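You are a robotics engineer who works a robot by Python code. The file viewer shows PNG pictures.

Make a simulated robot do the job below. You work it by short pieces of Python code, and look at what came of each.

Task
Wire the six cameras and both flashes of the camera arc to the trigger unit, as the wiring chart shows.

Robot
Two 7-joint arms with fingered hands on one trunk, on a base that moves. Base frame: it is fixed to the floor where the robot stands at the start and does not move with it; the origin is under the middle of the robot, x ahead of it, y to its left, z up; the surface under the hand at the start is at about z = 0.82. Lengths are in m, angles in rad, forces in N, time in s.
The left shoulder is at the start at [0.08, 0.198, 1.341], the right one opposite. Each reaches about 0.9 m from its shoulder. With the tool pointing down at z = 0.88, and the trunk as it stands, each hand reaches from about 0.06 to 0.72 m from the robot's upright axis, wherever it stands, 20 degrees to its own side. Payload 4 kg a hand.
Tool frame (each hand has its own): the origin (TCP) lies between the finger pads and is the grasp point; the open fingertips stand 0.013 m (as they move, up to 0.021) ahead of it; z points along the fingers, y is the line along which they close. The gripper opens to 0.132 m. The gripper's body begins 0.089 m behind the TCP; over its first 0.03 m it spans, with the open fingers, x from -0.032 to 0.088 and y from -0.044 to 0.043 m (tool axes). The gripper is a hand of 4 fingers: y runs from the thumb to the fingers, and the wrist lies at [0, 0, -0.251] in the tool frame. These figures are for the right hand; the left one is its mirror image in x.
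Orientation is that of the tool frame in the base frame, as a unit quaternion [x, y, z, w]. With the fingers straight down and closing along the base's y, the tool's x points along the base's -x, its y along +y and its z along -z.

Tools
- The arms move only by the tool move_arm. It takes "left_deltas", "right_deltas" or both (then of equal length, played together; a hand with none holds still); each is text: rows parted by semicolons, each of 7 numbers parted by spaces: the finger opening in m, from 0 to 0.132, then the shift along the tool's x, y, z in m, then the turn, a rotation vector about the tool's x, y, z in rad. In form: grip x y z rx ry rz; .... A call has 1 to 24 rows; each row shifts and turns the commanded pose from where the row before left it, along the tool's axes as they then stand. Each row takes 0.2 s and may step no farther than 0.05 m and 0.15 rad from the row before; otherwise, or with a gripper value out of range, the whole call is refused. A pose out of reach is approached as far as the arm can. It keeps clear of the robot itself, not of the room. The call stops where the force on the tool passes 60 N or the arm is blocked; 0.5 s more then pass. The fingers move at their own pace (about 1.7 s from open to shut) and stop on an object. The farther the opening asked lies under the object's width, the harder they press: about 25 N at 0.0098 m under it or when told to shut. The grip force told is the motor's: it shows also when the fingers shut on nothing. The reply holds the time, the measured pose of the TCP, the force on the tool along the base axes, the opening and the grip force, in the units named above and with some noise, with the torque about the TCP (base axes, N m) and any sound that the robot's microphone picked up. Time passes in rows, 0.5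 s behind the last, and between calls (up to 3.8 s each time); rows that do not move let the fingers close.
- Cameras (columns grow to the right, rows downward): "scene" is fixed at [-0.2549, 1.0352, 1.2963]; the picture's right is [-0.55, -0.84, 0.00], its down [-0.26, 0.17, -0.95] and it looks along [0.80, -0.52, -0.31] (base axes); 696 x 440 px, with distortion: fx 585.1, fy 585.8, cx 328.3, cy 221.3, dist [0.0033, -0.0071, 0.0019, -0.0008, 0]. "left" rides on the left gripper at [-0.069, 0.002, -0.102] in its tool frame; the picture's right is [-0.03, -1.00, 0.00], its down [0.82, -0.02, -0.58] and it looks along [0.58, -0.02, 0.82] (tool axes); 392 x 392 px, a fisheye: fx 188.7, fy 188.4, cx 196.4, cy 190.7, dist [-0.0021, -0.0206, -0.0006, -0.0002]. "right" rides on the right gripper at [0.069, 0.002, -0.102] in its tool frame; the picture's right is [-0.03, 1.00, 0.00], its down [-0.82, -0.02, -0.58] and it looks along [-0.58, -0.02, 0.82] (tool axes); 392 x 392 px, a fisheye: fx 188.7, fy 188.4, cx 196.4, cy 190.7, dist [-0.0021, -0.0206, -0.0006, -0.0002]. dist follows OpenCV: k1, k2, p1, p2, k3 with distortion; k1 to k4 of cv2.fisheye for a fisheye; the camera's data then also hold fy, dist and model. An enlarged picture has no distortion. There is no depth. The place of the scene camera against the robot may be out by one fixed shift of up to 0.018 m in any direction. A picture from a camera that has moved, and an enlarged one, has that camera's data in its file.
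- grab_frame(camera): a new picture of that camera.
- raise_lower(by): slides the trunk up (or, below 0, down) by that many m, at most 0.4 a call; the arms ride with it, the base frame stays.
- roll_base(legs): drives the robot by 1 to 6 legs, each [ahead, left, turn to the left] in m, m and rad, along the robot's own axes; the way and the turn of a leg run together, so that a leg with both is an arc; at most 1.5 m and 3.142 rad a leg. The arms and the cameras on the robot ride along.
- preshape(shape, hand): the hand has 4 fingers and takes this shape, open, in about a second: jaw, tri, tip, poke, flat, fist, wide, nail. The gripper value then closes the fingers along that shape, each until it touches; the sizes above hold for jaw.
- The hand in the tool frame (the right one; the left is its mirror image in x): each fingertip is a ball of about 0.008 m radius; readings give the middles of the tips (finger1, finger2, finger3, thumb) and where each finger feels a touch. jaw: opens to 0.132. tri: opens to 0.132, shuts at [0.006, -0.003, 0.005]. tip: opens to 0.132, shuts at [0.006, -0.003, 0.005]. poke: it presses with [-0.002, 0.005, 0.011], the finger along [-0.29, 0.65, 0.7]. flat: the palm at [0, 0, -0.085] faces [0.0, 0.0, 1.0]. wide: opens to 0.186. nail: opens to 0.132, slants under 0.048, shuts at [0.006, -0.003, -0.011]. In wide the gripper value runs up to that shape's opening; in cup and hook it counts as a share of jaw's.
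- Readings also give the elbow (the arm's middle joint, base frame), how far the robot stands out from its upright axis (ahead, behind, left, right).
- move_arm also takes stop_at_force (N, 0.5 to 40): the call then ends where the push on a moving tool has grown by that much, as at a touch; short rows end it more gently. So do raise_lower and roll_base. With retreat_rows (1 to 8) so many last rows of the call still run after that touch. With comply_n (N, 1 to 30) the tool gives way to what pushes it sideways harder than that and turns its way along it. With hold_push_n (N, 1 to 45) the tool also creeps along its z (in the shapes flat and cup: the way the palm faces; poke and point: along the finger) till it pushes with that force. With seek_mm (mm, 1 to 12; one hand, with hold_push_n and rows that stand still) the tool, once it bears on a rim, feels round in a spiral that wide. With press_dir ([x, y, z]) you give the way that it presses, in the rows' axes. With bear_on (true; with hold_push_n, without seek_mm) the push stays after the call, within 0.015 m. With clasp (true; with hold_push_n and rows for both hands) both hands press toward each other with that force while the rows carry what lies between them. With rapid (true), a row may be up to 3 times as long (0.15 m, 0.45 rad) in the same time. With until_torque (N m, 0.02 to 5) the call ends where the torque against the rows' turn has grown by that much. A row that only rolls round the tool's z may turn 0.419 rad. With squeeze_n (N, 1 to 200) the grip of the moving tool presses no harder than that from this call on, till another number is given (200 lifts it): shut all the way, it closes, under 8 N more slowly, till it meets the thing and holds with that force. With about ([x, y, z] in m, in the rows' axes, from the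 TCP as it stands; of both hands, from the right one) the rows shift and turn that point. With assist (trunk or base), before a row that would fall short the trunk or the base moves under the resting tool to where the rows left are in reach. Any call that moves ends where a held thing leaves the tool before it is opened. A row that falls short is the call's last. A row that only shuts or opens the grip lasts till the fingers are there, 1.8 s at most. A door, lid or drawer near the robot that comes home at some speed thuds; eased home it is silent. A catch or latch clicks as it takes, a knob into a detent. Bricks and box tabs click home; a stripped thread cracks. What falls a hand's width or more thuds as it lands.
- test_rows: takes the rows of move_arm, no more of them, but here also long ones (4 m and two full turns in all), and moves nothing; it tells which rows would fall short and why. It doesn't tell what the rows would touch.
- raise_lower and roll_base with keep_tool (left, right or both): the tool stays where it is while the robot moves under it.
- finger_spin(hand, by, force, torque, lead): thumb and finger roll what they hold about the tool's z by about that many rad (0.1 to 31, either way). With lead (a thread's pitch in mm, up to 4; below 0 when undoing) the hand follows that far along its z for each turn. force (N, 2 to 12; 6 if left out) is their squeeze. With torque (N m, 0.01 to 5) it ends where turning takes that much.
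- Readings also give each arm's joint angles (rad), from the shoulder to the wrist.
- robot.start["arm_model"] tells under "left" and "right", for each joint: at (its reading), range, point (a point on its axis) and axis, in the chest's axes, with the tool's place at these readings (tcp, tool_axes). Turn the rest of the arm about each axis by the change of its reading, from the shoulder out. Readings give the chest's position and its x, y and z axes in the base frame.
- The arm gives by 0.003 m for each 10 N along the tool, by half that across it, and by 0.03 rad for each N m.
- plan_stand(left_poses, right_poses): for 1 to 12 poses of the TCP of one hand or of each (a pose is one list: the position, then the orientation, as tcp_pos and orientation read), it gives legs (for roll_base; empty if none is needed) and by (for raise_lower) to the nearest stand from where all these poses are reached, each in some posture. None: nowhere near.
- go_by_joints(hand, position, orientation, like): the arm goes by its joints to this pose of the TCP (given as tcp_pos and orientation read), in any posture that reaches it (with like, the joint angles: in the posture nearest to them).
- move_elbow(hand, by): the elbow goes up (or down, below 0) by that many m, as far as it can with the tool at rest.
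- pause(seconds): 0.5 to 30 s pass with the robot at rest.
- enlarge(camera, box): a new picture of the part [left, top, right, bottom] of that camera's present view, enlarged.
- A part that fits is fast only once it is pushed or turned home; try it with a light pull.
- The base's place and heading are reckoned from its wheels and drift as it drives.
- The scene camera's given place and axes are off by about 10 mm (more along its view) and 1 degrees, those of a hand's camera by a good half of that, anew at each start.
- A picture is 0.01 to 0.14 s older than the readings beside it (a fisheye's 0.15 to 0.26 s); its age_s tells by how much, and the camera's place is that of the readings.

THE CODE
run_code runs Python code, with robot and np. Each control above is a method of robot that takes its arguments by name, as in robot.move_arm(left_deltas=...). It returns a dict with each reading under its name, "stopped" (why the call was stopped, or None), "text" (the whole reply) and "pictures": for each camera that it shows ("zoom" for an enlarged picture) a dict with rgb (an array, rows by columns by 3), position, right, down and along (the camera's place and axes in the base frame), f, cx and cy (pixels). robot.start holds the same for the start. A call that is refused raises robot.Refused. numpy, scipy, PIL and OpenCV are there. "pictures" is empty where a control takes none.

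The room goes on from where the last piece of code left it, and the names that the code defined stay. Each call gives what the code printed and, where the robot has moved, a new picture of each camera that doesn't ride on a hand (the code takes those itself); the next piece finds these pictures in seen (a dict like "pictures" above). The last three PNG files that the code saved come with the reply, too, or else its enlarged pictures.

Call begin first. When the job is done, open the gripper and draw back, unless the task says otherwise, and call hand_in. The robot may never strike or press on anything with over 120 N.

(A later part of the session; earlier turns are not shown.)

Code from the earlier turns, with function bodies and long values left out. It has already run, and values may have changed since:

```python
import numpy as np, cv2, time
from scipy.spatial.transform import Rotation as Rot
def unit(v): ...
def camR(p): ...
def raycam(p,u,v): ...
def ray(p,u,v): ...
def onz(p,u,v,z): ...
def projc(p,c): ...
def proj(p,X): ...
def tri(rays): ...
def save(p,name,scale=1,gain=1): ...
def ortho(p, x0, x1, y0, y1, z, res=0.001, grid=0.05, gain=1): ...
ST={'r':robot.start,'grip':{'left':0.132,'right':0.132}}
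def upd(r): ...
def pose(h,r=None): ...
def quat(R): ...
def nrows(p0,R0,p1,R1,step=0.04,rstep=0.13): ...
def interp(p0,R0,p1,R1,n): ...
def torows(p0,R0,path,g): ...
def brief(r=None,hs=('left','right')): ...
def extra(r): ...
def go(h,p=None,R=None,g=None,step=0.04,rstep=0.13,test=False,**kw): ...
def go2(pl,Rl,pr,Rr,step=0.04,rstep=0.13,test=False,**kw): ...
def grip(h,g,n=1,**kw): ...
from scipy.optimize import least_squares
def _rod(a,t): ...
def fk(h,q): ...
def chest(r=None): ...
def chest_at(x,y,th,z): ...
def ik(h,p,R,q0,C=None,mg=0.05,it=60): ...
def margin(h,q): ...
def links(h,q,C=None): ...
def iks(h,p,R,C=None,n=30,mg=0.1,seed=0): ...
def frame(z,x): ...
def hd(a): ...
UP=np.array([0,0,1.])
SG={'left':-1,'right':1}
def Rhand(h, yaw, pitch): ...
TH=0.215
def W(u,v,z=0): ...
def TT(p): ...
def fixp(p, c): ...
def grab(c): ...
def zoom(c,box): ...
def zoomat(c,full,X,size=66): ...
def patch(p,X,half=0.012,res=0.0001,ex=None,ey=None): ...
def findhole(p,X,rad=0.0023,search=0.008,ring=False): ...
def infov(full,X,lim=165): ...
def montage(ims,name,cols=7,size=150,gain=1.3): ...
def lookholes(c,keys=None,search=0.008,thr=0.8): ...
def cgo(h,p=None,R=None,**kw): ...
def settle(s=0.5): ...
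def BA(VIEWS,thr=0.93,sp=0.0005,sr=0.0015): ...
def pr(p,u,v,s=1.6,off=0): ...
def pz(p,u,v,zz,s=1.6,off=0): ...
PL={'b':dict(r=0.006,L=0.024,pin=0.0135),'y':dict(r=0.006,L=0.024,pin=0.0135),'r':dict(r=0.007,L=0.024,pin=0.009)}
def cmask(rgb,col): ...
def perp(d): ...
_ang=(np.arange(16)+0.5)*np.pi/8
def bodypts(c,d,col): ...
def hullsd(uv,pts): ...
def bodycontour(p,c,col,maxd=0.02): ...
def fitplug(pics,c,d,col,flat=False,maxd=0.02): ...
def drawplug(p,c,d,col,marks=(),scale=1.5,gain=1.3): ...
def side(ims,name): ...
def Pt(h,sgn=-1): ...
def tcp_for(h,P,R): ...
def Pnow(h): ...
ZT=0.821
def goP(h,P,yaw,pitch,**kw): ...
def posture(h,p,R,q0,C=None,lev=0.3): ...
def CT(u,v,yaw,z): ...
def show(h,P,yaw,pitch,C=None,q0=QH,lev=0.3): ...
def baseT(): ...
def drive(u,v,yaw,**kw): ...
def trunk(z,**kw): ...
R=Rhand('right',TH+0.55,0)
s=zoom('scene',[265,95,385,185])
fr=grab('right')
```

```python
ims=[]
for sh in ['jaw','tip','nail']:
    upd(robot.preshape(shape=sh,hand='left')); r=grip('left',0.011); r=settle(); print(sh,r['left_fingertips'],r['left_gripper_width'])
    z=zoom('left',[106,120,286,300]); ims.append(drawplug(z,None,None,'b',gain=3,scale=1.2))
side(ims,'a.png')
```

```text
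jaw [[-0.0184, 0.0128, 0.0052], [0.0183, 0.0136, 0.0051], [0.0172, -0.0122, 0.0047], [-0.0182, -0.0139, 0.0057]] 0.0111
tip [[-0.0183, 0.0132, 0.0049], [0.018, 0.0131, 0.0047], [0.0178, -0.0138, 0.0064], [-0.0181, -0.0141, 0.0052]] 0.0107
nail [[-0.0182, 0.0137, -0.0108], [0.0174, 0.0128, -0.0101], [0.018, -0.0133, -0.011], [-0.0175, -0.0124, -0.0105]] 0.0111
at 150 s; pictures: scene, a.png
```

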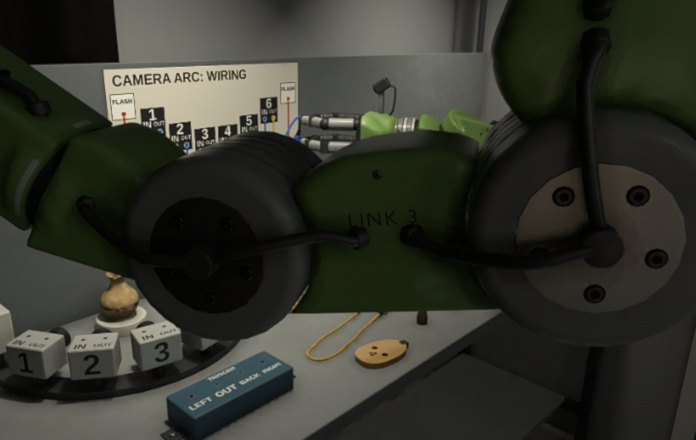

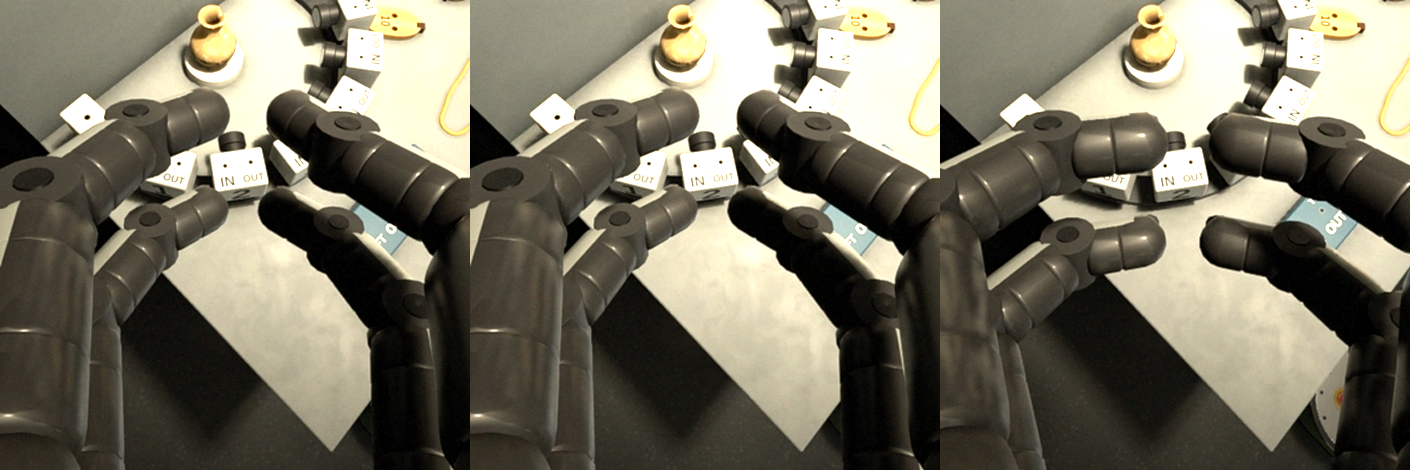

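```python
def intool(h,p,u,v,axis,val,s=1,off=0):
    o,d=pr(p,u,v,s,off); t,R=pose(h); o=R.T@(o-t); d=R.T@d; return o+d*(val-o[axis])/d[axis]
for n,(u,v,xx) in {'Qk2a':(1048,124,-0.0285),'Qk2b':(1332,130,-0.0285),'Pk2a':(1068,235,0.0075),'Pk2b':(1297,238,0.0075),'Pk1b':(1401,305,0.0075),'Qtip a':(1166,146,-0.018),'Qtip b':(1210,147,-0.018),'Ptip a':(1165,243,0.018),'Ptip b':(1201,243,0.018),'nail a':(1158,219,0.018),'nail b':(1209,219,0.018)}.items():
    print(n,intool('left',z,u,v,0,xx,1.2,940))
z2=zoom('left',[165,175,231,241]); save(z2,'a.png',2,3)
brief()
```

```text
Qk2a [-0.0285  0.0321 -0.0172]
Qk2b [-0.0285 -0.035  -0.0173]
Pk2a [ 0.0075  0.0323 -0.0169]
Pk2b [ 0.0075 -0.0342 -0.0169]
Pk1b [ 0.0075 -0.054  -0.0398]
Qtip a [-0.018   0.0045 -0.0087]
Qtip b [-0.018  -0.0074 -0.0088]
Ptip a [ 0.018   0.0043 -0.0091]
Ptip b [ 0.018  -0.0073 -0.0089]
nail a [0.018  0.0069 0.0023]
nail b [ 0.018  -0.0108  0.0027]
left p [0.4042 0.9674 1.1731] z [ 0.686 -0.459 -0.565] y [ 0.555  0.832 -0.002] F [-0.2, -0.2, -0.5] w 0.0111 gf 0.0 q [0.539, -0.099, 1.306, 0.915, 1.665, -2.103, 1.299]
right p [0.5798 0.5137 1.134 ] z [ 0.723  0.691 -0.001] y [ 0.691 -0.723 -0.002] F [-0.8, -0.7, -0.3] w 0.0003 gf 14.2 q [0.36, -0.358, 1.333, 0.628, 1.833, -1.068, 0.332]
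t 149.9 base [-0.1242, 0.5768, 0.209] stopped None ['left_mean force: [0.12, -0.11, -0.21]', 'right_mean force: [0.04, 0.36, -0.53]', 'stops so far: 2']
at 150 s; pictures: a.png
```

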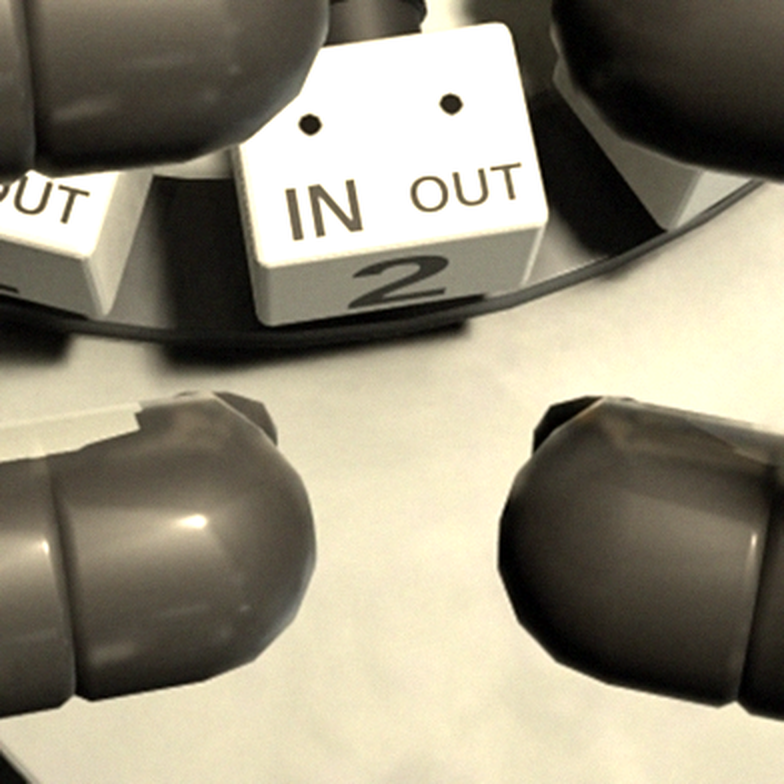

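```python
def Pt(h,sgn=-1): return np.array([sgn*SG[h]*0.018,0,-0.007])
goP('right',(0.70,0.52,1.115),0.5,0.0,step=0.012,rstep=0.04); brief(hs=['right'])
grip('left',0.03)
trunk(1.345,keep_tool='both'); brief()
show('left',(0.66,0.64,0.99),-0.95,0,q0=ST['r']['left_joint angles'])
goP('left',(0.64,0.74,1.04),-0.95,0.2)
goP('left',(0.655,0.655,0.995),-0.95,0.0); settle(1); brief()
fl=grab('left'); fr=grab('right')
side([drawplug(fl,None,None,'b'),drawplug(fr,None,None,'b')],'a.png')
```

```text
right p [0.5786 0.6623 1.1306] z [ 0.754  0.657 -0.003] y [ 0.657 -0.754  0.008] F [0.5, 0.9, -0.5] w 0.0003 gf 13.8 q [-0.028, -0.368, 1.321, 0.677, 1.597, -0.564, 0.267]
t 153.5 base [-0.1242, 0.5768, 0.209] stopped None ["right joints allow a turn about the tool's z of: [3.142, -3.84]", 'stops so far: 2']
left p [0.4034 0.9653 1.175 ] z [ 0.687 -0.459 -0.563] y [ 0.555  0.832 -0.001] F [0.5, -0.1, -0.1] w 0.0289 gf 0.0 q [0.538, -0.066, 1.293, 0.944, 1.696, -2.149, 1.368]
right p [0.5776 0.6617 1.1317] z [ 0.751  0.66  -0.002] y [ 0.66  -0.751  0.007] F [0.1, -1.4, -0.1] w 0.0003 gf 14.2 q [-0.026, -0.38, 1.358, 0.674, 1.562, -0.567, 0.309]
t 157.5 base [-0.1242, 0.5768, 0.209] stopped None ['right hand out of reach, approached as far as the arm can: row 1', 'stops so far: 2']
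left (0.66, 0.64, 0.99) -0.95 q [ 0.13  0.13  0.4   0.94  1.97 -1.26  0.24] err 0.0000 mg 0.85 elbow [0.22 0.8  1.07] wrist [0.52 0.84 1.01]
left p [0.5054 0.7743 1.0147] z [ 0.744 -0.668  0.   ] y [0.668 0.744 0.   ] F [-0.1, 1.3, 0.5] w 0.0289 gf 0.0 q [0.157, 0.033, 0.606, 0.822, 1.993, -1.299, 0.237]
right p [0.5777 0.6612 1.1316] z [ 0.754  0.657 -0.003] y [ 0.657 -0.754  0.008] F [0.5, -0.2, 0.0] w 0.0003 gf 13.7 q [-0.026, -0.38, 1.358, 0.674, 1.562, -0.567, 0.309]
t 161.9 base [-0.1242, 0.5768, 0.209] stopped None ['left_mean force: [0.12, -0.05, -0.03]', 'right_mean force: [-0.01, 0.05, -0.2]', 'stops so far: 2']
at 162 s; pictures: scene, a.png
```

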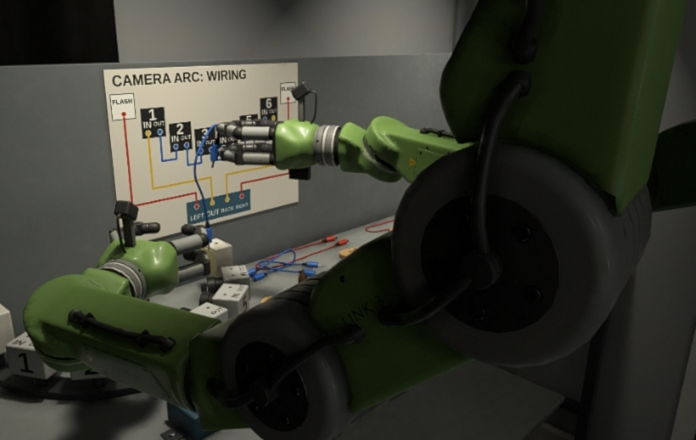

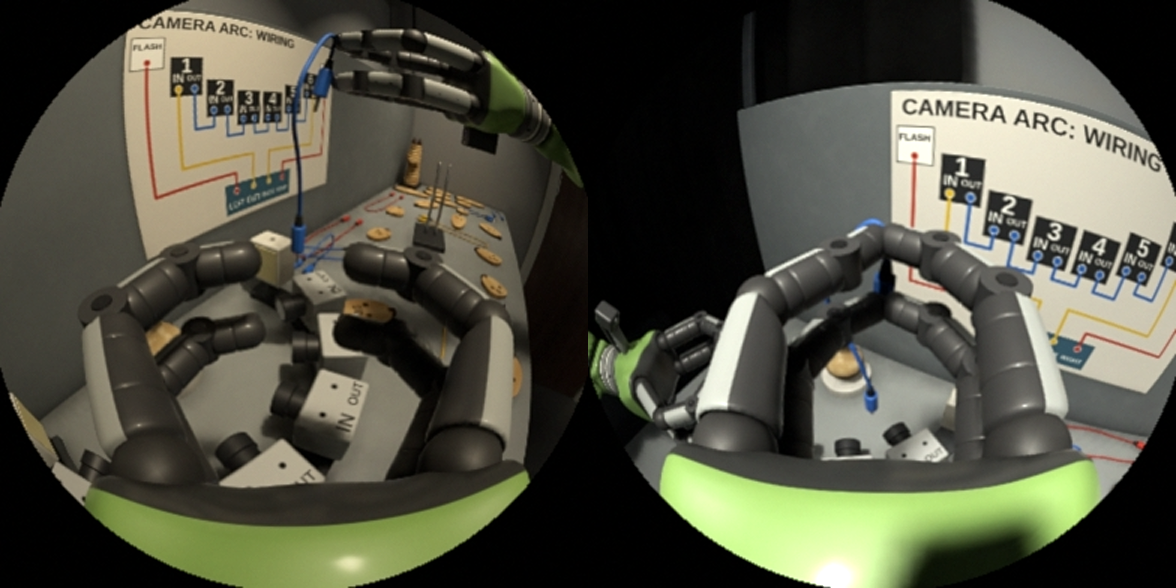

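```python
B0,e=tri([pr(fl,298,238,1.5),pr(fr,871,401,1.5,588)]); print(TT(B0),e)
def cmask(rgb,col):
    a=cv2.GaussianBlur(rgb.astype(np.float32),(0,0),1.0); R,G,B=a[...,0],a[...,1],a[...,2]; s=R+G+B+8
    if col=='b': return ((B-R)/s>0.09)
    if col=='y': return ((0.5*(R+G)-B)/s>0.27)&(G>0.6*R)
    return ((R-0.5*(G+B))/s>0.27)&(G<0.55*R)
a=zoomat('left',fl,B0); b=zoomat('right',fr,B0)
cB,dB,e,n=fitplug([a,b],B0,-UP,'b'); print(TT(cB),TT(dB),e,n)
side([drawplug(a,cB,dB,'b',gain=2),drawplug(b,cB,dB,'b')],'a.png')
save(np.hstack([cmask(a['rgb'],'b'),cmask(b['rgb'],'b')]).astype(np.uint8)*255,'b.png',1.5)
```

```text
[0.7297 0.5506 0.9787] [0.0002996913023624167, 0.0002996913023624941]
[0.729  0.5499 0.9764] [-0.0156  0.0371 -0.9992] 0.5966487611611817 2
at 162 s; pictures: a.png, b.png
```

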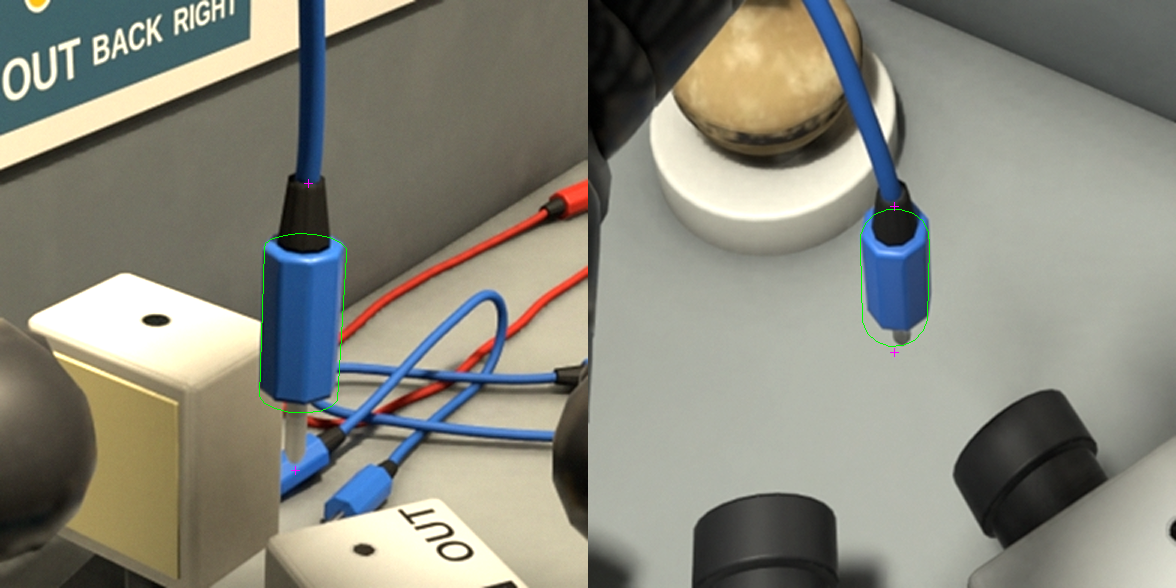

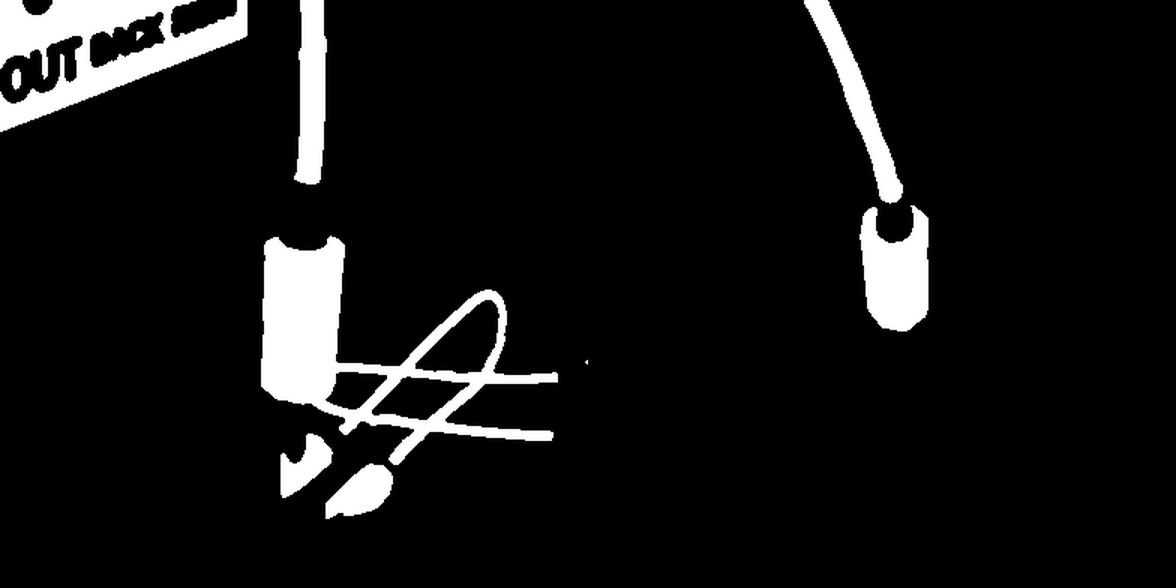

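```python
_bc=bodycontour
def bodycontour(p,c,col,maxd=0.02):
    m=cmask(p['rgb'],col).astype(np.uint8); sc=p['f']/np.linalg.norm(c-p['position'])
    k=max(3,int(0.0055*sc)|1); m=cv2.morphologyEx(m,cv2.MORPH_CLOSE,np.ones((3,3),np.uint8))
    mo=cv2.morphologyEx(m,cv2.MORPH_OPEN,cv2.getStructuringElement(cv2.MORPH_ELLIPSE,(k,k)))
    n,lab,st,cen=cv2.connectedComponentsWithStats(mo); uv=proj(p,c)
    if n<2: return None
    i=1+np.argmin(np.linalg.norm(cen[1:]-uv,axis=1))
    if np.linalg.norm(cen[i]-uv)>maxd*sc: return None
    m2=cv2.morphologyEx(m,cv2.MORPH_OPEN,np.ones((3,3),np.uint8))
    mm=cv2.dilate((lab==i).astype(np.uint8),cv2.getStructuringElement(cv2.MORPH_ELLIPSE,(int(k*0.45)*2+1,)*2))&m2
    n2,l2=cv2.connectedComponents(mm); mm=(l2==np.bincount(l2[lab==i]).argmax()).astype(np.uint8)
    pts=max(cv2.findContours(mm,cv2.RETR_EXTERNAL,cv2.CHAIN_APPROX_NONE)[0],key=len)[:,0].astype(float)
    sd=hullsd(pts,pts); pts=pts[sd>-0.0007*sc]      # drop the notch of the strain relief
    return pts[::max(1,len(pts)//120)]
cB,dB,e,n=fitplug([a,b],B0,-UP,'b'); print(TT(cB),TT(dB),e,n)
side([drawplug(a,cB,dB,'b',gain=2),drawplug(b,cB,dB,'b')],'a.png')
```

```text
[0.7291 0.5493 0.9764] [-0.0067 -0.0097 -0.9999] 0.400296948856992 2
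at 162 s; pictures: a.png
```

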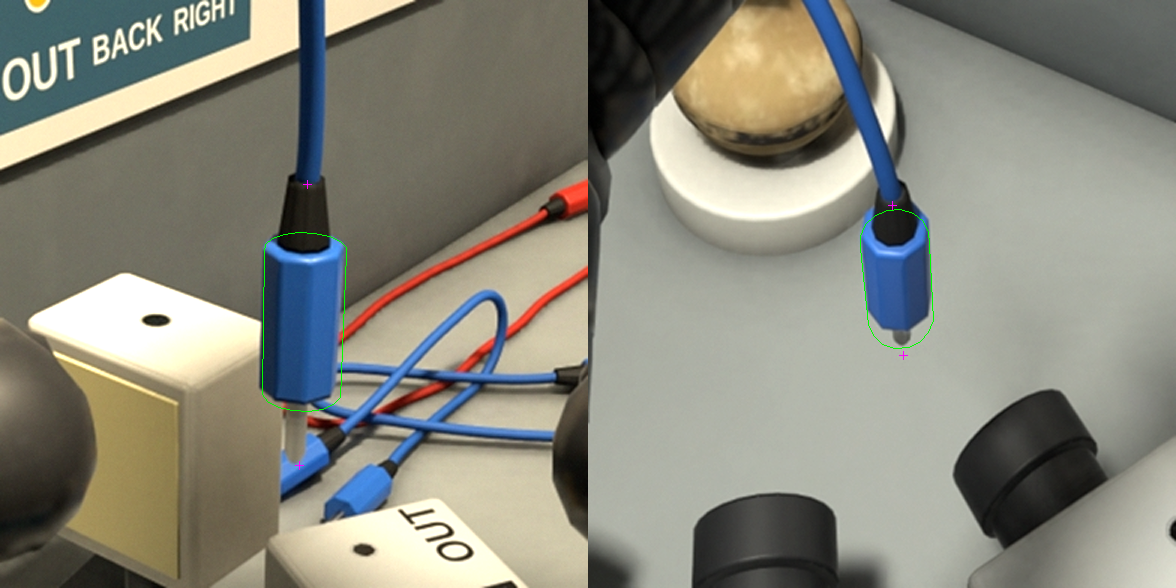

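```python
def Pt(h,sgn=-1): return np.array([sgn*SG[h]*0.018,-0.0013 if h=='left' else 0,-0.007])
def fitplug(pics,c,d,col,flat=False,maxd=0.02):
    c=np.array(c,float); d=unit(d); C=[bodycontour(p,c,col,maxd) for p in pics]
    use=[(p,k) for p,k in zip(pics,C) if k is not None]
    if not use: return None
    rays=[ray(p,*(0.5*(k.min(0)+k.max(0)))) for p,k in use]
    if flat: c=np.mean([o+r*(ZT+PL[col]['r']-o[2])/r[2] for o,r in rays],0)
    elif len(rays)>1: c=tri(rays)[0]
    else: o,r=rays[0]; c=o+r*((c-o)@r)
    a,b=perp(d); nv=len(use)
    def un(x):
        if flat: return c+[x[0]*1e-3,x[1]*1e-3,0],unit(d+a*x[2]*0.05)
        return c+x[:3]*1e-3,unit(d+a*x[3]*0.05+b*x[4]*0.05)
    def res(x):
        x=x-10; cc,dd=un(x); P=bodypts(cc,dd,col); off=x[5:].reshape(-1,2); out=[]
        for (p,k),o in zip(use,off):
            mm=np.linalg.norm(cc-p['position'])/p['f']*1000
            out.append(hullsd(proj(p,P)+o/mm,k)*mm)
        return np.concatenate(out+[off.ravel()*0.3,x[:5]*0.01])
    s=least_squares(res,np.zeros(5+2*nv)+10,loss='soft_l1',f_scale=0.4,diff_step=1e-3)
    cc,dd=un(s.x-10); return cc,dd,float(np.median(abs(s.fun))),nv
def look2(c,d,col,cams=('left','right'),name='a.png',marks=(),size=66,gain=(2,1.3)):
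    pics=[zoomat(k,grab(k),c,size) for k in cams]
    out=fitplug(pics,c,d,col)
    if out is None: side([drawplug(p,None,None,col,marks) for p in pics],name); raise RuntimeError('no plug')
    side([drawplug(p,out[0],out[1],col,marks,gain=gain[k=='right']) for p,k in zip(pics,cams)],name)
    print('plug',TT(out[0]),TT(out[1]),'res %.2f'%out[2],out[3]); return out[0],out[1]
R=Rhand('left',TH-0.95,0); Pg=cB+0.003*UP-0.03*R[:,2]
cgo('left',tcp_for('left',Pg,R),R,step=0.02); settle(1)
cB,dB=look2(cB,dB,'b',marks=[Pnow('left')]); p,R=pose('left'); print('in tool',R.T@(cB-p),R.T@dB)
```

```text
plug [0.7341 0.5596 0.9643] [ 0.0566  0.0436 -0.9974] res 0.21 2
in tool [0.0324 0.0085 0.0162] [ 0.9972  0.0744 -0.0066]
at 165 s; pictures: scene, a.png
```

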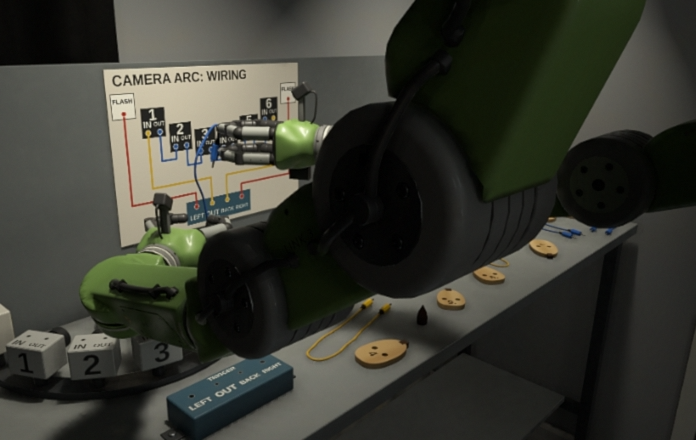

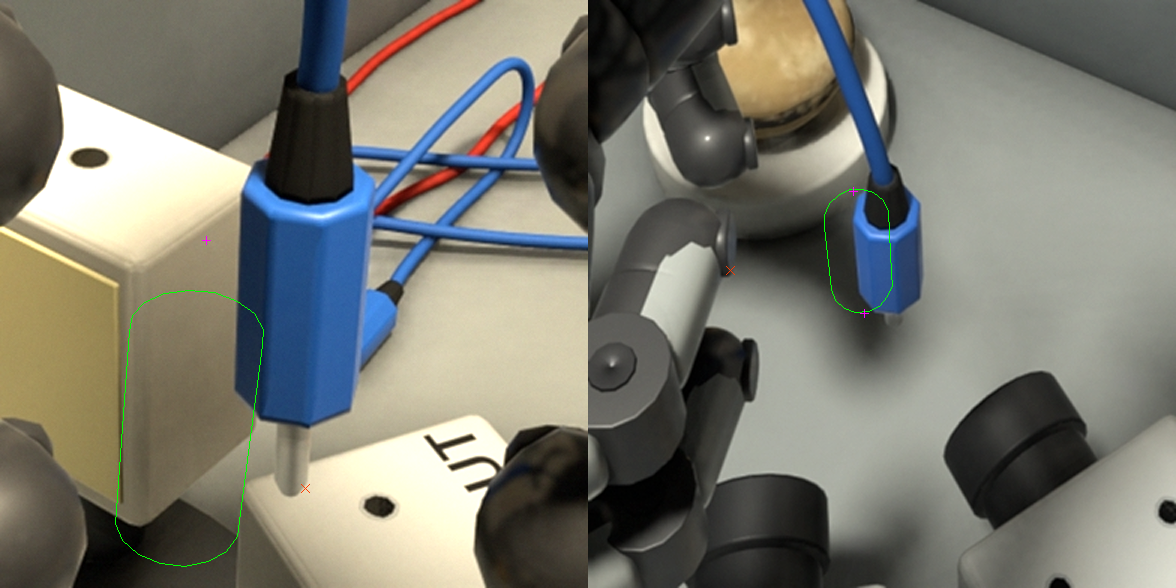

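```python
PL['b'].update(r=0.0057,L=0.0235); PL['y'].update(r=0.0057,L=0.0235)
def fitplug(pics,c,d,col,flat=False,maxd=0.02):
    c=np.array(c,float); d=unit(d); C=[bodycontour(p,c,col,maxd) for p in pics]
    use=[(p,k) for p,k in zip(pics,C) if k is not None]
    if not use: return None
    nv=len(use); cen=[0.5*(k.min(0)+k.max(0)) for p,k in use]
    for it in range(3):
        rays=[ray(p,*uv) for (p,k),uv in zip(use,cen)]; miss=0
        if flat: c=np.mean([o+r*(ZT+PL[col]['r']-o[2])/r[2] for o,r in rays],0)
        elif nv>1: c,miss=tri(rays); miss=max(miss)
        else: o,r=rays[0]; c=o+r*((c-o)@r)
        if it==2: break
        a,b=perp(d); uv0=[proj(p,c) for p,k in use]; mm=[np.linalg.norm(c-p['position'])/p['f']*1000 for p,k in use]
        dirn=lambda x: unit(d+a*x[0]*0.05+(0 if flat else b*x[1]*0.05))
        def res(x):
            x=x-10; P=bodypts(c,dirn(x),col)
            return np.concatenate([hullsd(proj(p,P)-uv0[i]+cen[i]+x[2+2*i:4+2*i]/mm[i],k)*mm[i] for i,(p,k) in enumerate(use)]+[x[:2]*0.1])
        s=least_squares(res,np.zeros(2+2*nv)+10,loss='soft_l1',f_scale=0.3,diff_step=1e-3); x=s.x-10
        d=dirn(x); cen=[cen[i]+x[2+2*i:4+2*i]/mm[i] for i in range(nv)]
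    return c,d,float(np.median(abs(s.fun))),(nv,round(miss*1000,2))
cB,dB=look2(W(0.729,0.549,0.9764),-UP,'b',marks=[Pnow('left')]); p,R=pose('left'); print('in tool',R.T@(cB-p),R.T@dB)
```

```text
plug [0.7289 0.5498 0.9784] [ 0.0227  0.0121 -0.9997] res 0.19 (2, 0.88)
in tool [ 0.0183 -0.0016  0.0211] [ 0.9996  0.0285 -0.0007]
at 165 s; pictures: a.png
```

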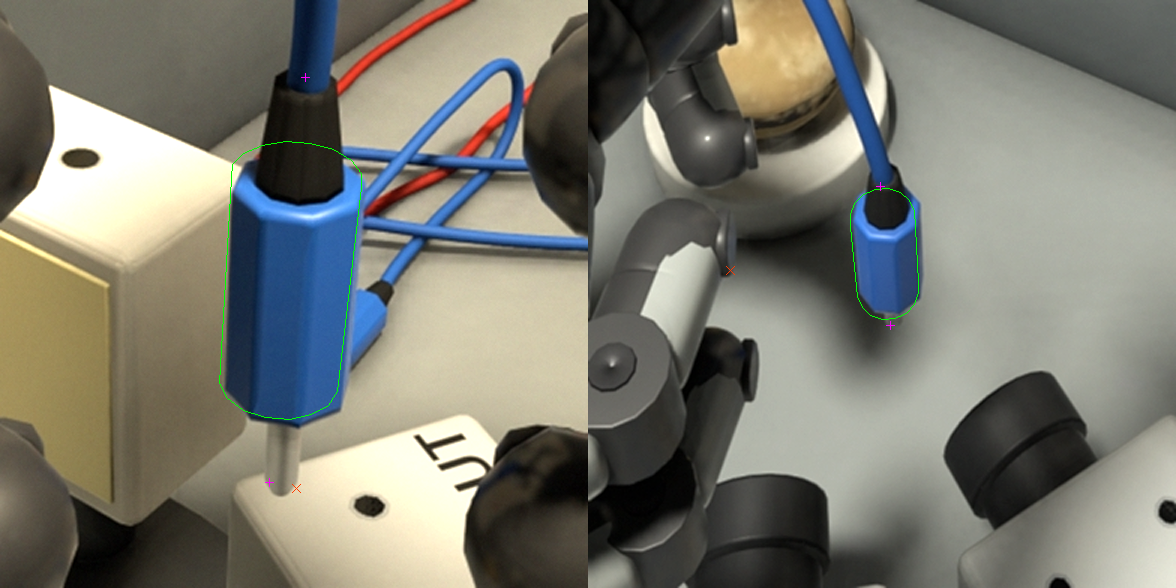

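```python
def touch(h): 
    r=ST['r']; print(h,'touch',r.get(h+'_touch'),'tips',r[h+'_fingertips'],'w',r[h+'_gripper_width'],'gf',r[h+'_finger_force'])
Pg=cB+0.003*UP
cgo('left',tcp_for('left',Pg,R),R,step=0.01); settle()
a=zoomat('left',grab('left'),Pnow('left'),80); b=zoomat('right',grab('right'),Pnow('left'),66)
grip('left',0.0,n=3,squeeze_n=7); touch('left'); settle(1); touch('left')
a2=zoomat('left',grab('left'),Pnow('left'),80); b2=zoomat('right',grab('right'),Pnow('left'),66)
side([drawplug(a,None,None,'b',[Pnow('left')],gain=2),drawplug(b,None,None,'b',[Pnow('left')])],'a.png')
side([drawplug(a2,None,None,'b',[Pnow('left')],gain=2),drawplug(b2,None,None,'b',[Pnow('left')])],'b.png')
```

```text
left touch [None, [0.0143, 0.0064, -0.0032], [0.0146, -0.0058, -0.0036], None] tips [[-0.0184, 0.0057, -0.0105], [0.0181, 0.0104, -0.0102], [0.0179, -0.0104, -0.0099], [-0.0175, -0.008, -0.0092]] w 0.0 gf 6.7
left touch [None, [0.0154, 0.005, -0.0015], [0.0152, -0.0059, -0.0026], None] tips [[-0.0184, 0.0057, -0.0105], [0.0181, 0.0104, -0.0102], [0.0179, -0.0104, -0.0099], [-0.0175, -0.008, -0.0092]] w 0.0 gf 6.8
at 170 s; pictures: scene, a.png, b.png
```

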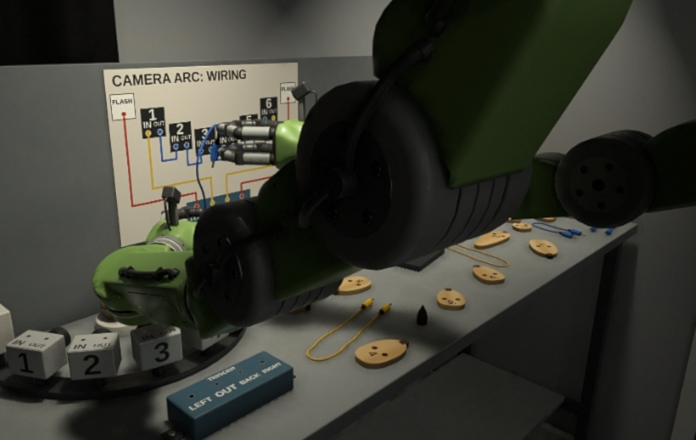

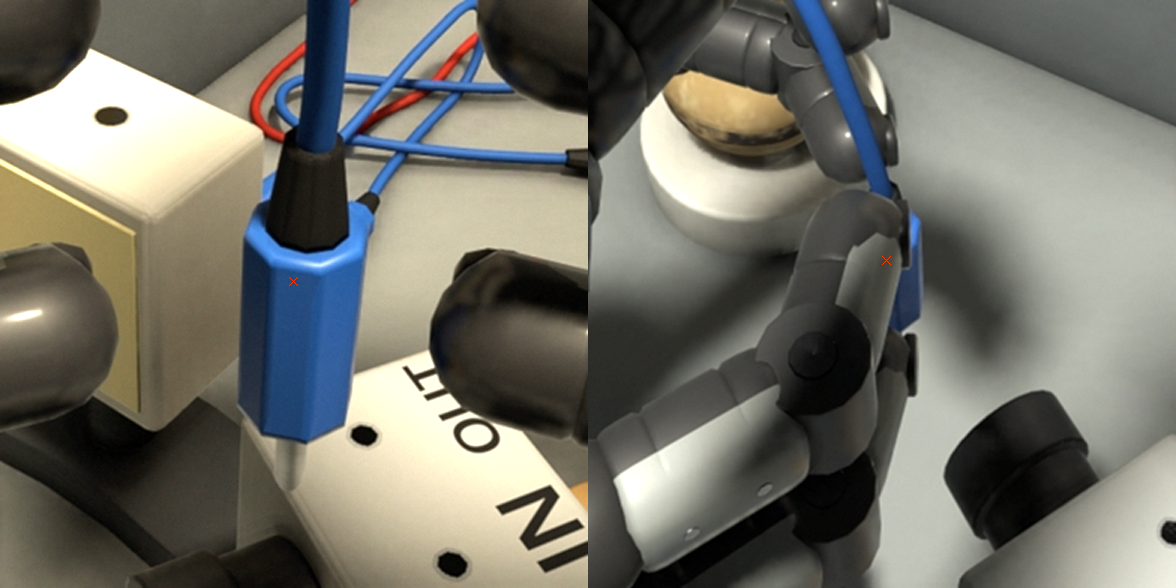

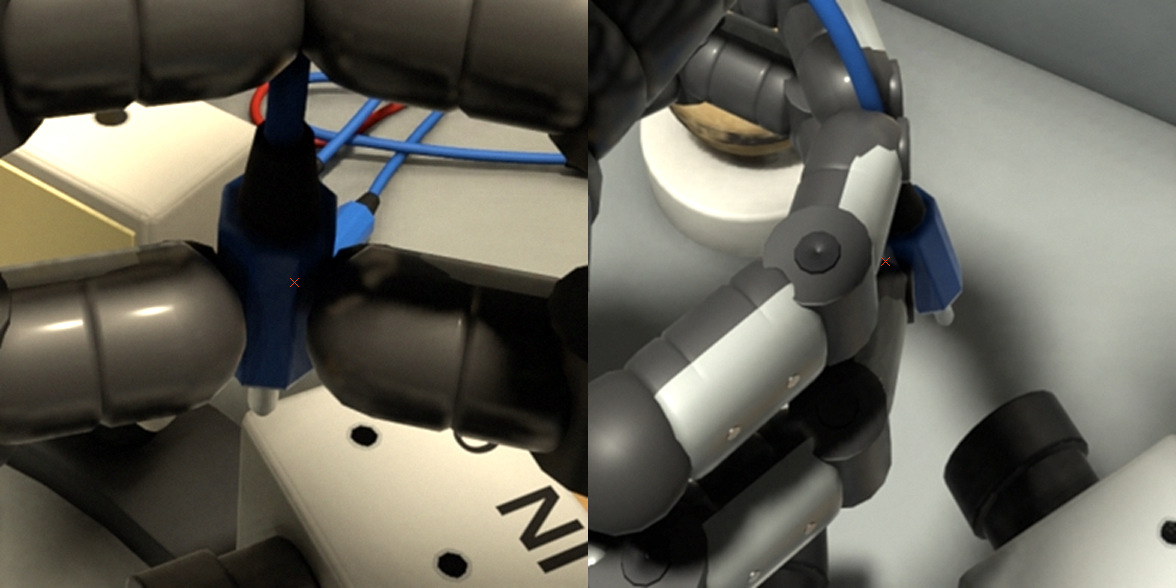

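```python
grip('left',0.024,n=2,squeeze_n=20)
MT={'left':[],'right':[]}
for i in range(6):
    r=settle()
    for h in MT:
        p=grab(h); t,R=pose(h); MT[h].append(np.r_[R.T@(p['position']-t),Rot.from_matrix(R.T@camR(p)).as_rotvec()])
for h in MT: print(h,np.mean(MT[h],0),np.std(MT[h],0))
MT={h:np.mean(MT[h],0) for h in MT}
def toolpic(p,h):
    q=dict(p); q['position']=MT[h][:3]; q['right'],q['down'],q['along']=Rot.from_rotvec(MT[h][3:]).as_matrix().T; return q
print(np.array(ST['r']['left_fingertips']))
a=zoomat('left',grab('left'),Pnow('left'),110); at=toolpic(a,'left')
im=drawplug(at,None,None,'b',marks=ST['r']['left_fingertips']+[[0.018,0,-0.0107],[-0.018,0,-0.0107]],gain=2,scale=2)
for t in ST['r']['left_fingertips']:
    uv=(proj(at,np.array(t))+.5)*2-.5; cv2.circle(im,tuple(np.round(uv).astype(int).tolist()),int(2*0.008*a['f']/((np.array(t)-at['position'])@at['along'])),(0,255,0),1)
save(im,'a.png')
```

```text
left [-0.0701  0.0063 -0.1032 -0.4718  0.5011 -1.5398] [0.0001 0.0001 0.0001 0.0009 0.0009 0.0009]
right [ 0.0737  0.0019 -0.1052 -0.4673 -0.4883  1.5364] [0.0001 0.0001 0.     0.0009 0.0007 0.0015]
[[-0.0184  0.0201 -0.0104]
 [ 0.0181  0.0196 -0.0099]
 [ 0.0183 -0.0192 -0.0108]
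 [-0.0193 -0.0203 -0.0114]]
at 176 s; pictures: scene, a.png
```

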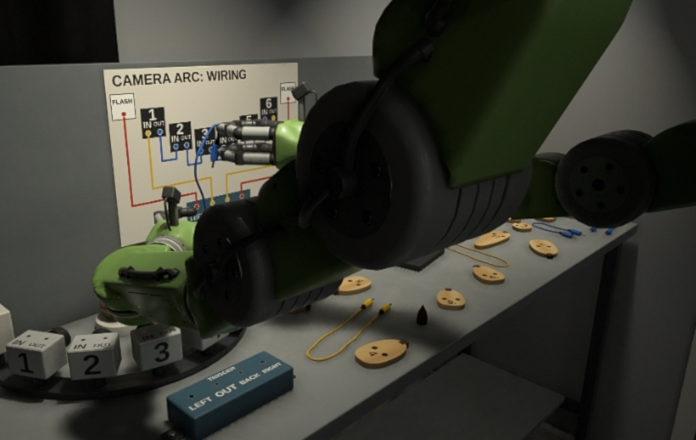

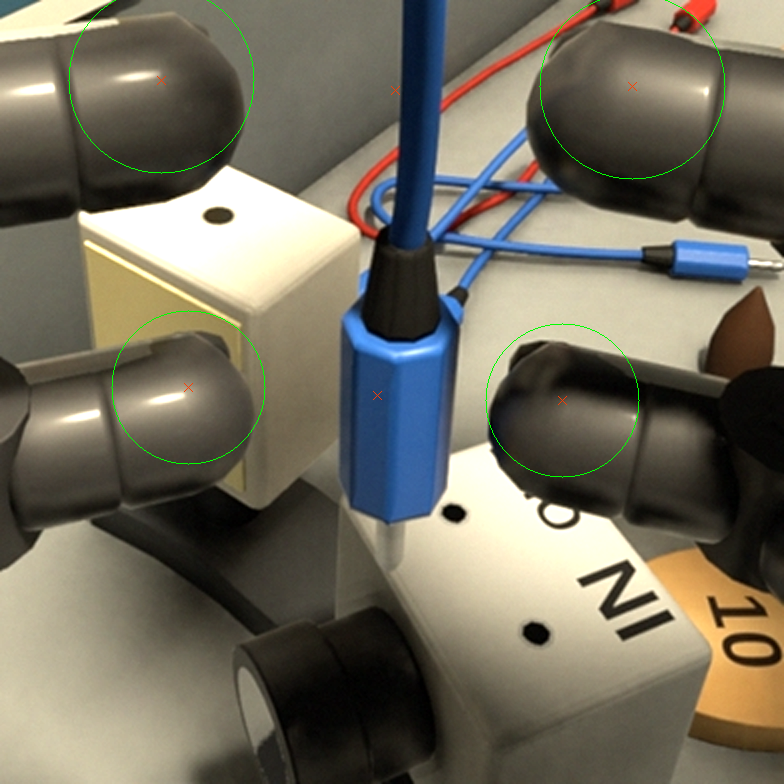

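```python
def tipsoverlay(p,h,frame_tool,gain=2,scale=2):
    t,R=pose(h); T=[np.array(x) if frame_tool else t+R@np.array(x) for x in ST['r'][h+'_fingertips']]
    im=drawplug(p,None,None,'b',marks=T,gain=gain,scale=scale)
    for X in T:
        dd=unit(X-p['position']); a_,b_=perp(dd); ring=X+0.008*(np.cos(_ang)[:,None]*a_+np.sin(_ang)[:,None]*b_)
        cv2.polylines(im,[np.round((proj(p,ring)+.5)*scale-.5).astype(np.int32)],True,(0,255,0),1)
    return im
fr=grab('right')
a=zoomat('right',fr,pose('right')[0],110); b=zoomat('right',fr,Pnow('left')+0.015*UP,80)
side([tipsoverlay(toolpic(a,'right'),'right',True,1.6,1.7),tipsoverlay(b,'left',False,1.4,1.7)],'a.png')
```

```text
at 176 s; pictures: a.png
```

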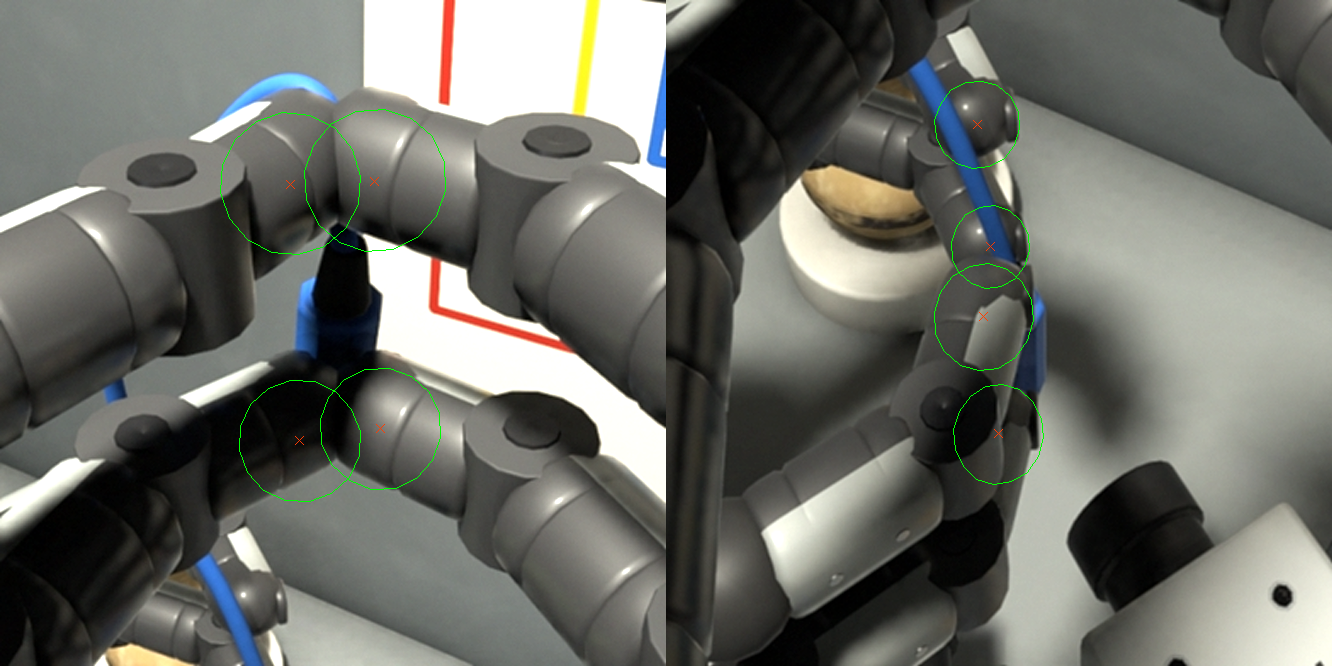

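```python
p,R=pose('left'); cgo('left',p-0.05*R[:,2]+[0,0,0.0],step=0.015)
ims=[]
for sh in ('tip','nail'):
    upd(robot.preshape(shape=sh,hand='left')); grip('left',0.02); settle(); print(ST['r']['left_fingertips'])
    a=zoomat('left',grab('left'),pose('left')[0],110); ims.append(tipsoverlay(toolpic(a,'left'),'left',True,2,1.7))
side(ims,'a.png')
```

```text
[[-0.0176, 0.0168, 0.005], [0.0184, 0.0174, 0.0048], [0.0174, -0.0187, 0.0057], [-0.0182, -0.0183, 0.0049]]
[[-0.0174, 0.0175, -0.0109], [0.0177, 0.0182, -0.0109], [0.0177, -0.018, -0.011], [-0.018, -0.0177, -0.0114]]
at 186 s; pictures: scene, a.png
```

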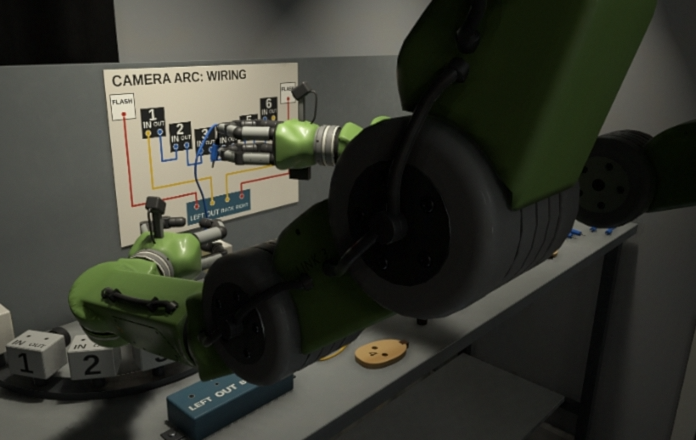

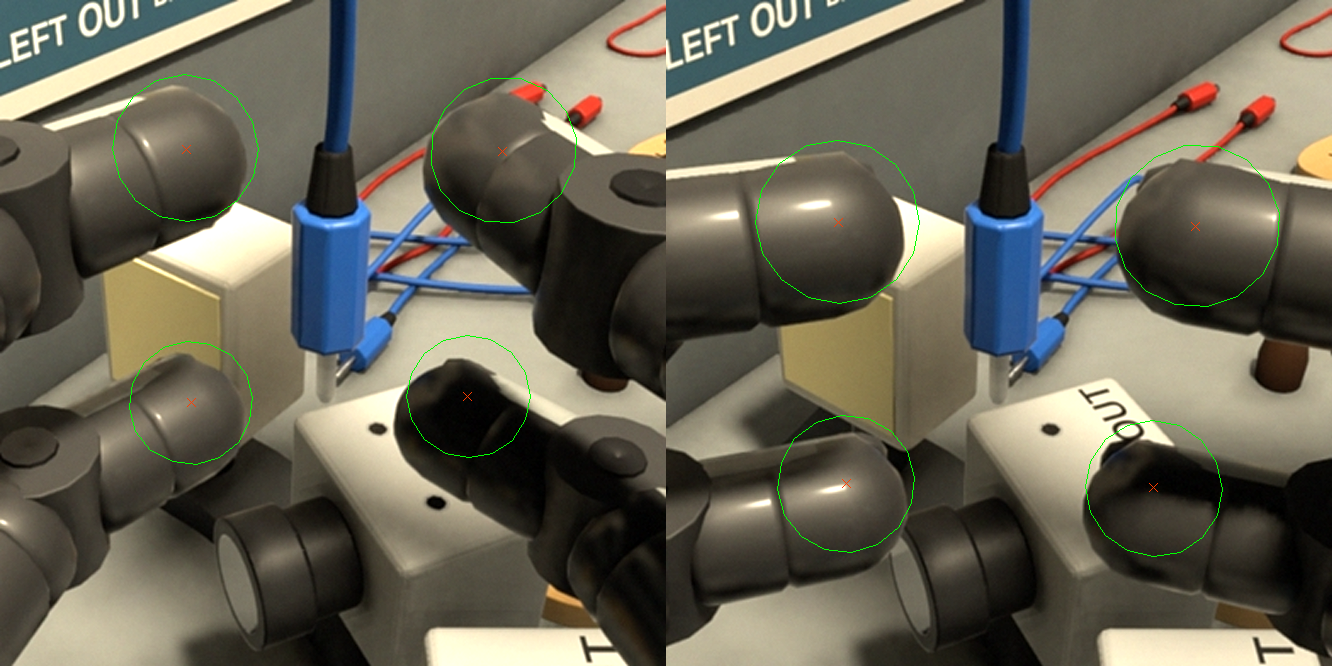

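```python
BIAS={'left':np.array([0.0019,0.0006,-0.0013]),'right':np.array([0.002,0.0,0.0014])}
def Pt(h,sgn=-1): return np.array([sgn*SG[h]*0.018,0,-0.0098])+BIAS[h]
grip('left',0.026)
cB,dB=look2(cB,dB,'b',marks=[Pnow('left')]); R=Rhand('left',TH-0.95,0)
cgo('left',tcp_for('left',cB-0.002*dB-0.025*R[:,2],R),R,step=0.015); settle()
cB,dB=look2(cB,dB,'b',marks=[Pnow('left')])
cgo('left',tcp_for('left',cB-0.002*dB,R),R,step=0.008); settle(); print('err',R.T@(cB-0.002*dB-Pnow('left')))
a=zoomat('left',grab('left'),Pnow('left'),80); b=zoomat('right',grab('right'),Pnow('left'),66)
grip('left',0.0,n=3,squeeze_n=22); touch('left'); settle(1); touch('left')
a2=zoomat('left',grab('left'),Pnow('left'),80); b2=zoomat('right',grab('right'),Pnow('left'),66)
side([drawplug(a,None,None,'b',[Pnow('left')],gain=2),drawplug(b,None,None,'b',[Pnow('left')])],'a.png')
side([drawplug(a2,None,None,'b',[Pnow('left')],gain=2),drawplug(b2,None,None,'b',[Pnow('left')])],'b.png')
```

```text
plug [0.7281 0.5505 0.9783] [-0.1218 -0.0419 -0.9917] res 0.29 (2, 2.33)
plug [0.7285 0.55   0.9789] [ 0.0098  0.0224 -0.9997] res 0.21 (2, 0.54)
err [-0.0002 -0.0003 -0.001 ]
left touch [None, [0.0183, 0.0059, -0.0129], [0.0187, -0.0051, -0.014], None] tips [[-0.0182, 0.0066, -0.0116], [0.0173, 0.0112, -0.0125], [0.0175, -0.0101, -0.0127], [-0.0176, -0.0075, -0.0113]] w 0.0032 gf 22.2
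left touch [None, [0.0185, 0.0057, -0.0129], [0.0179, -0.0054, -0.0148], None] tips [[-0.0182, 0.0066, -0.0116], [0.0173, 0.0112, -0.0125], [0.0175, -0.0101, -0.0127], [-0.0188, -0.0076, -0.0121]] w 0.0032 gf 22.1
at 194 s; pictures: scene, a.png, b.png
```

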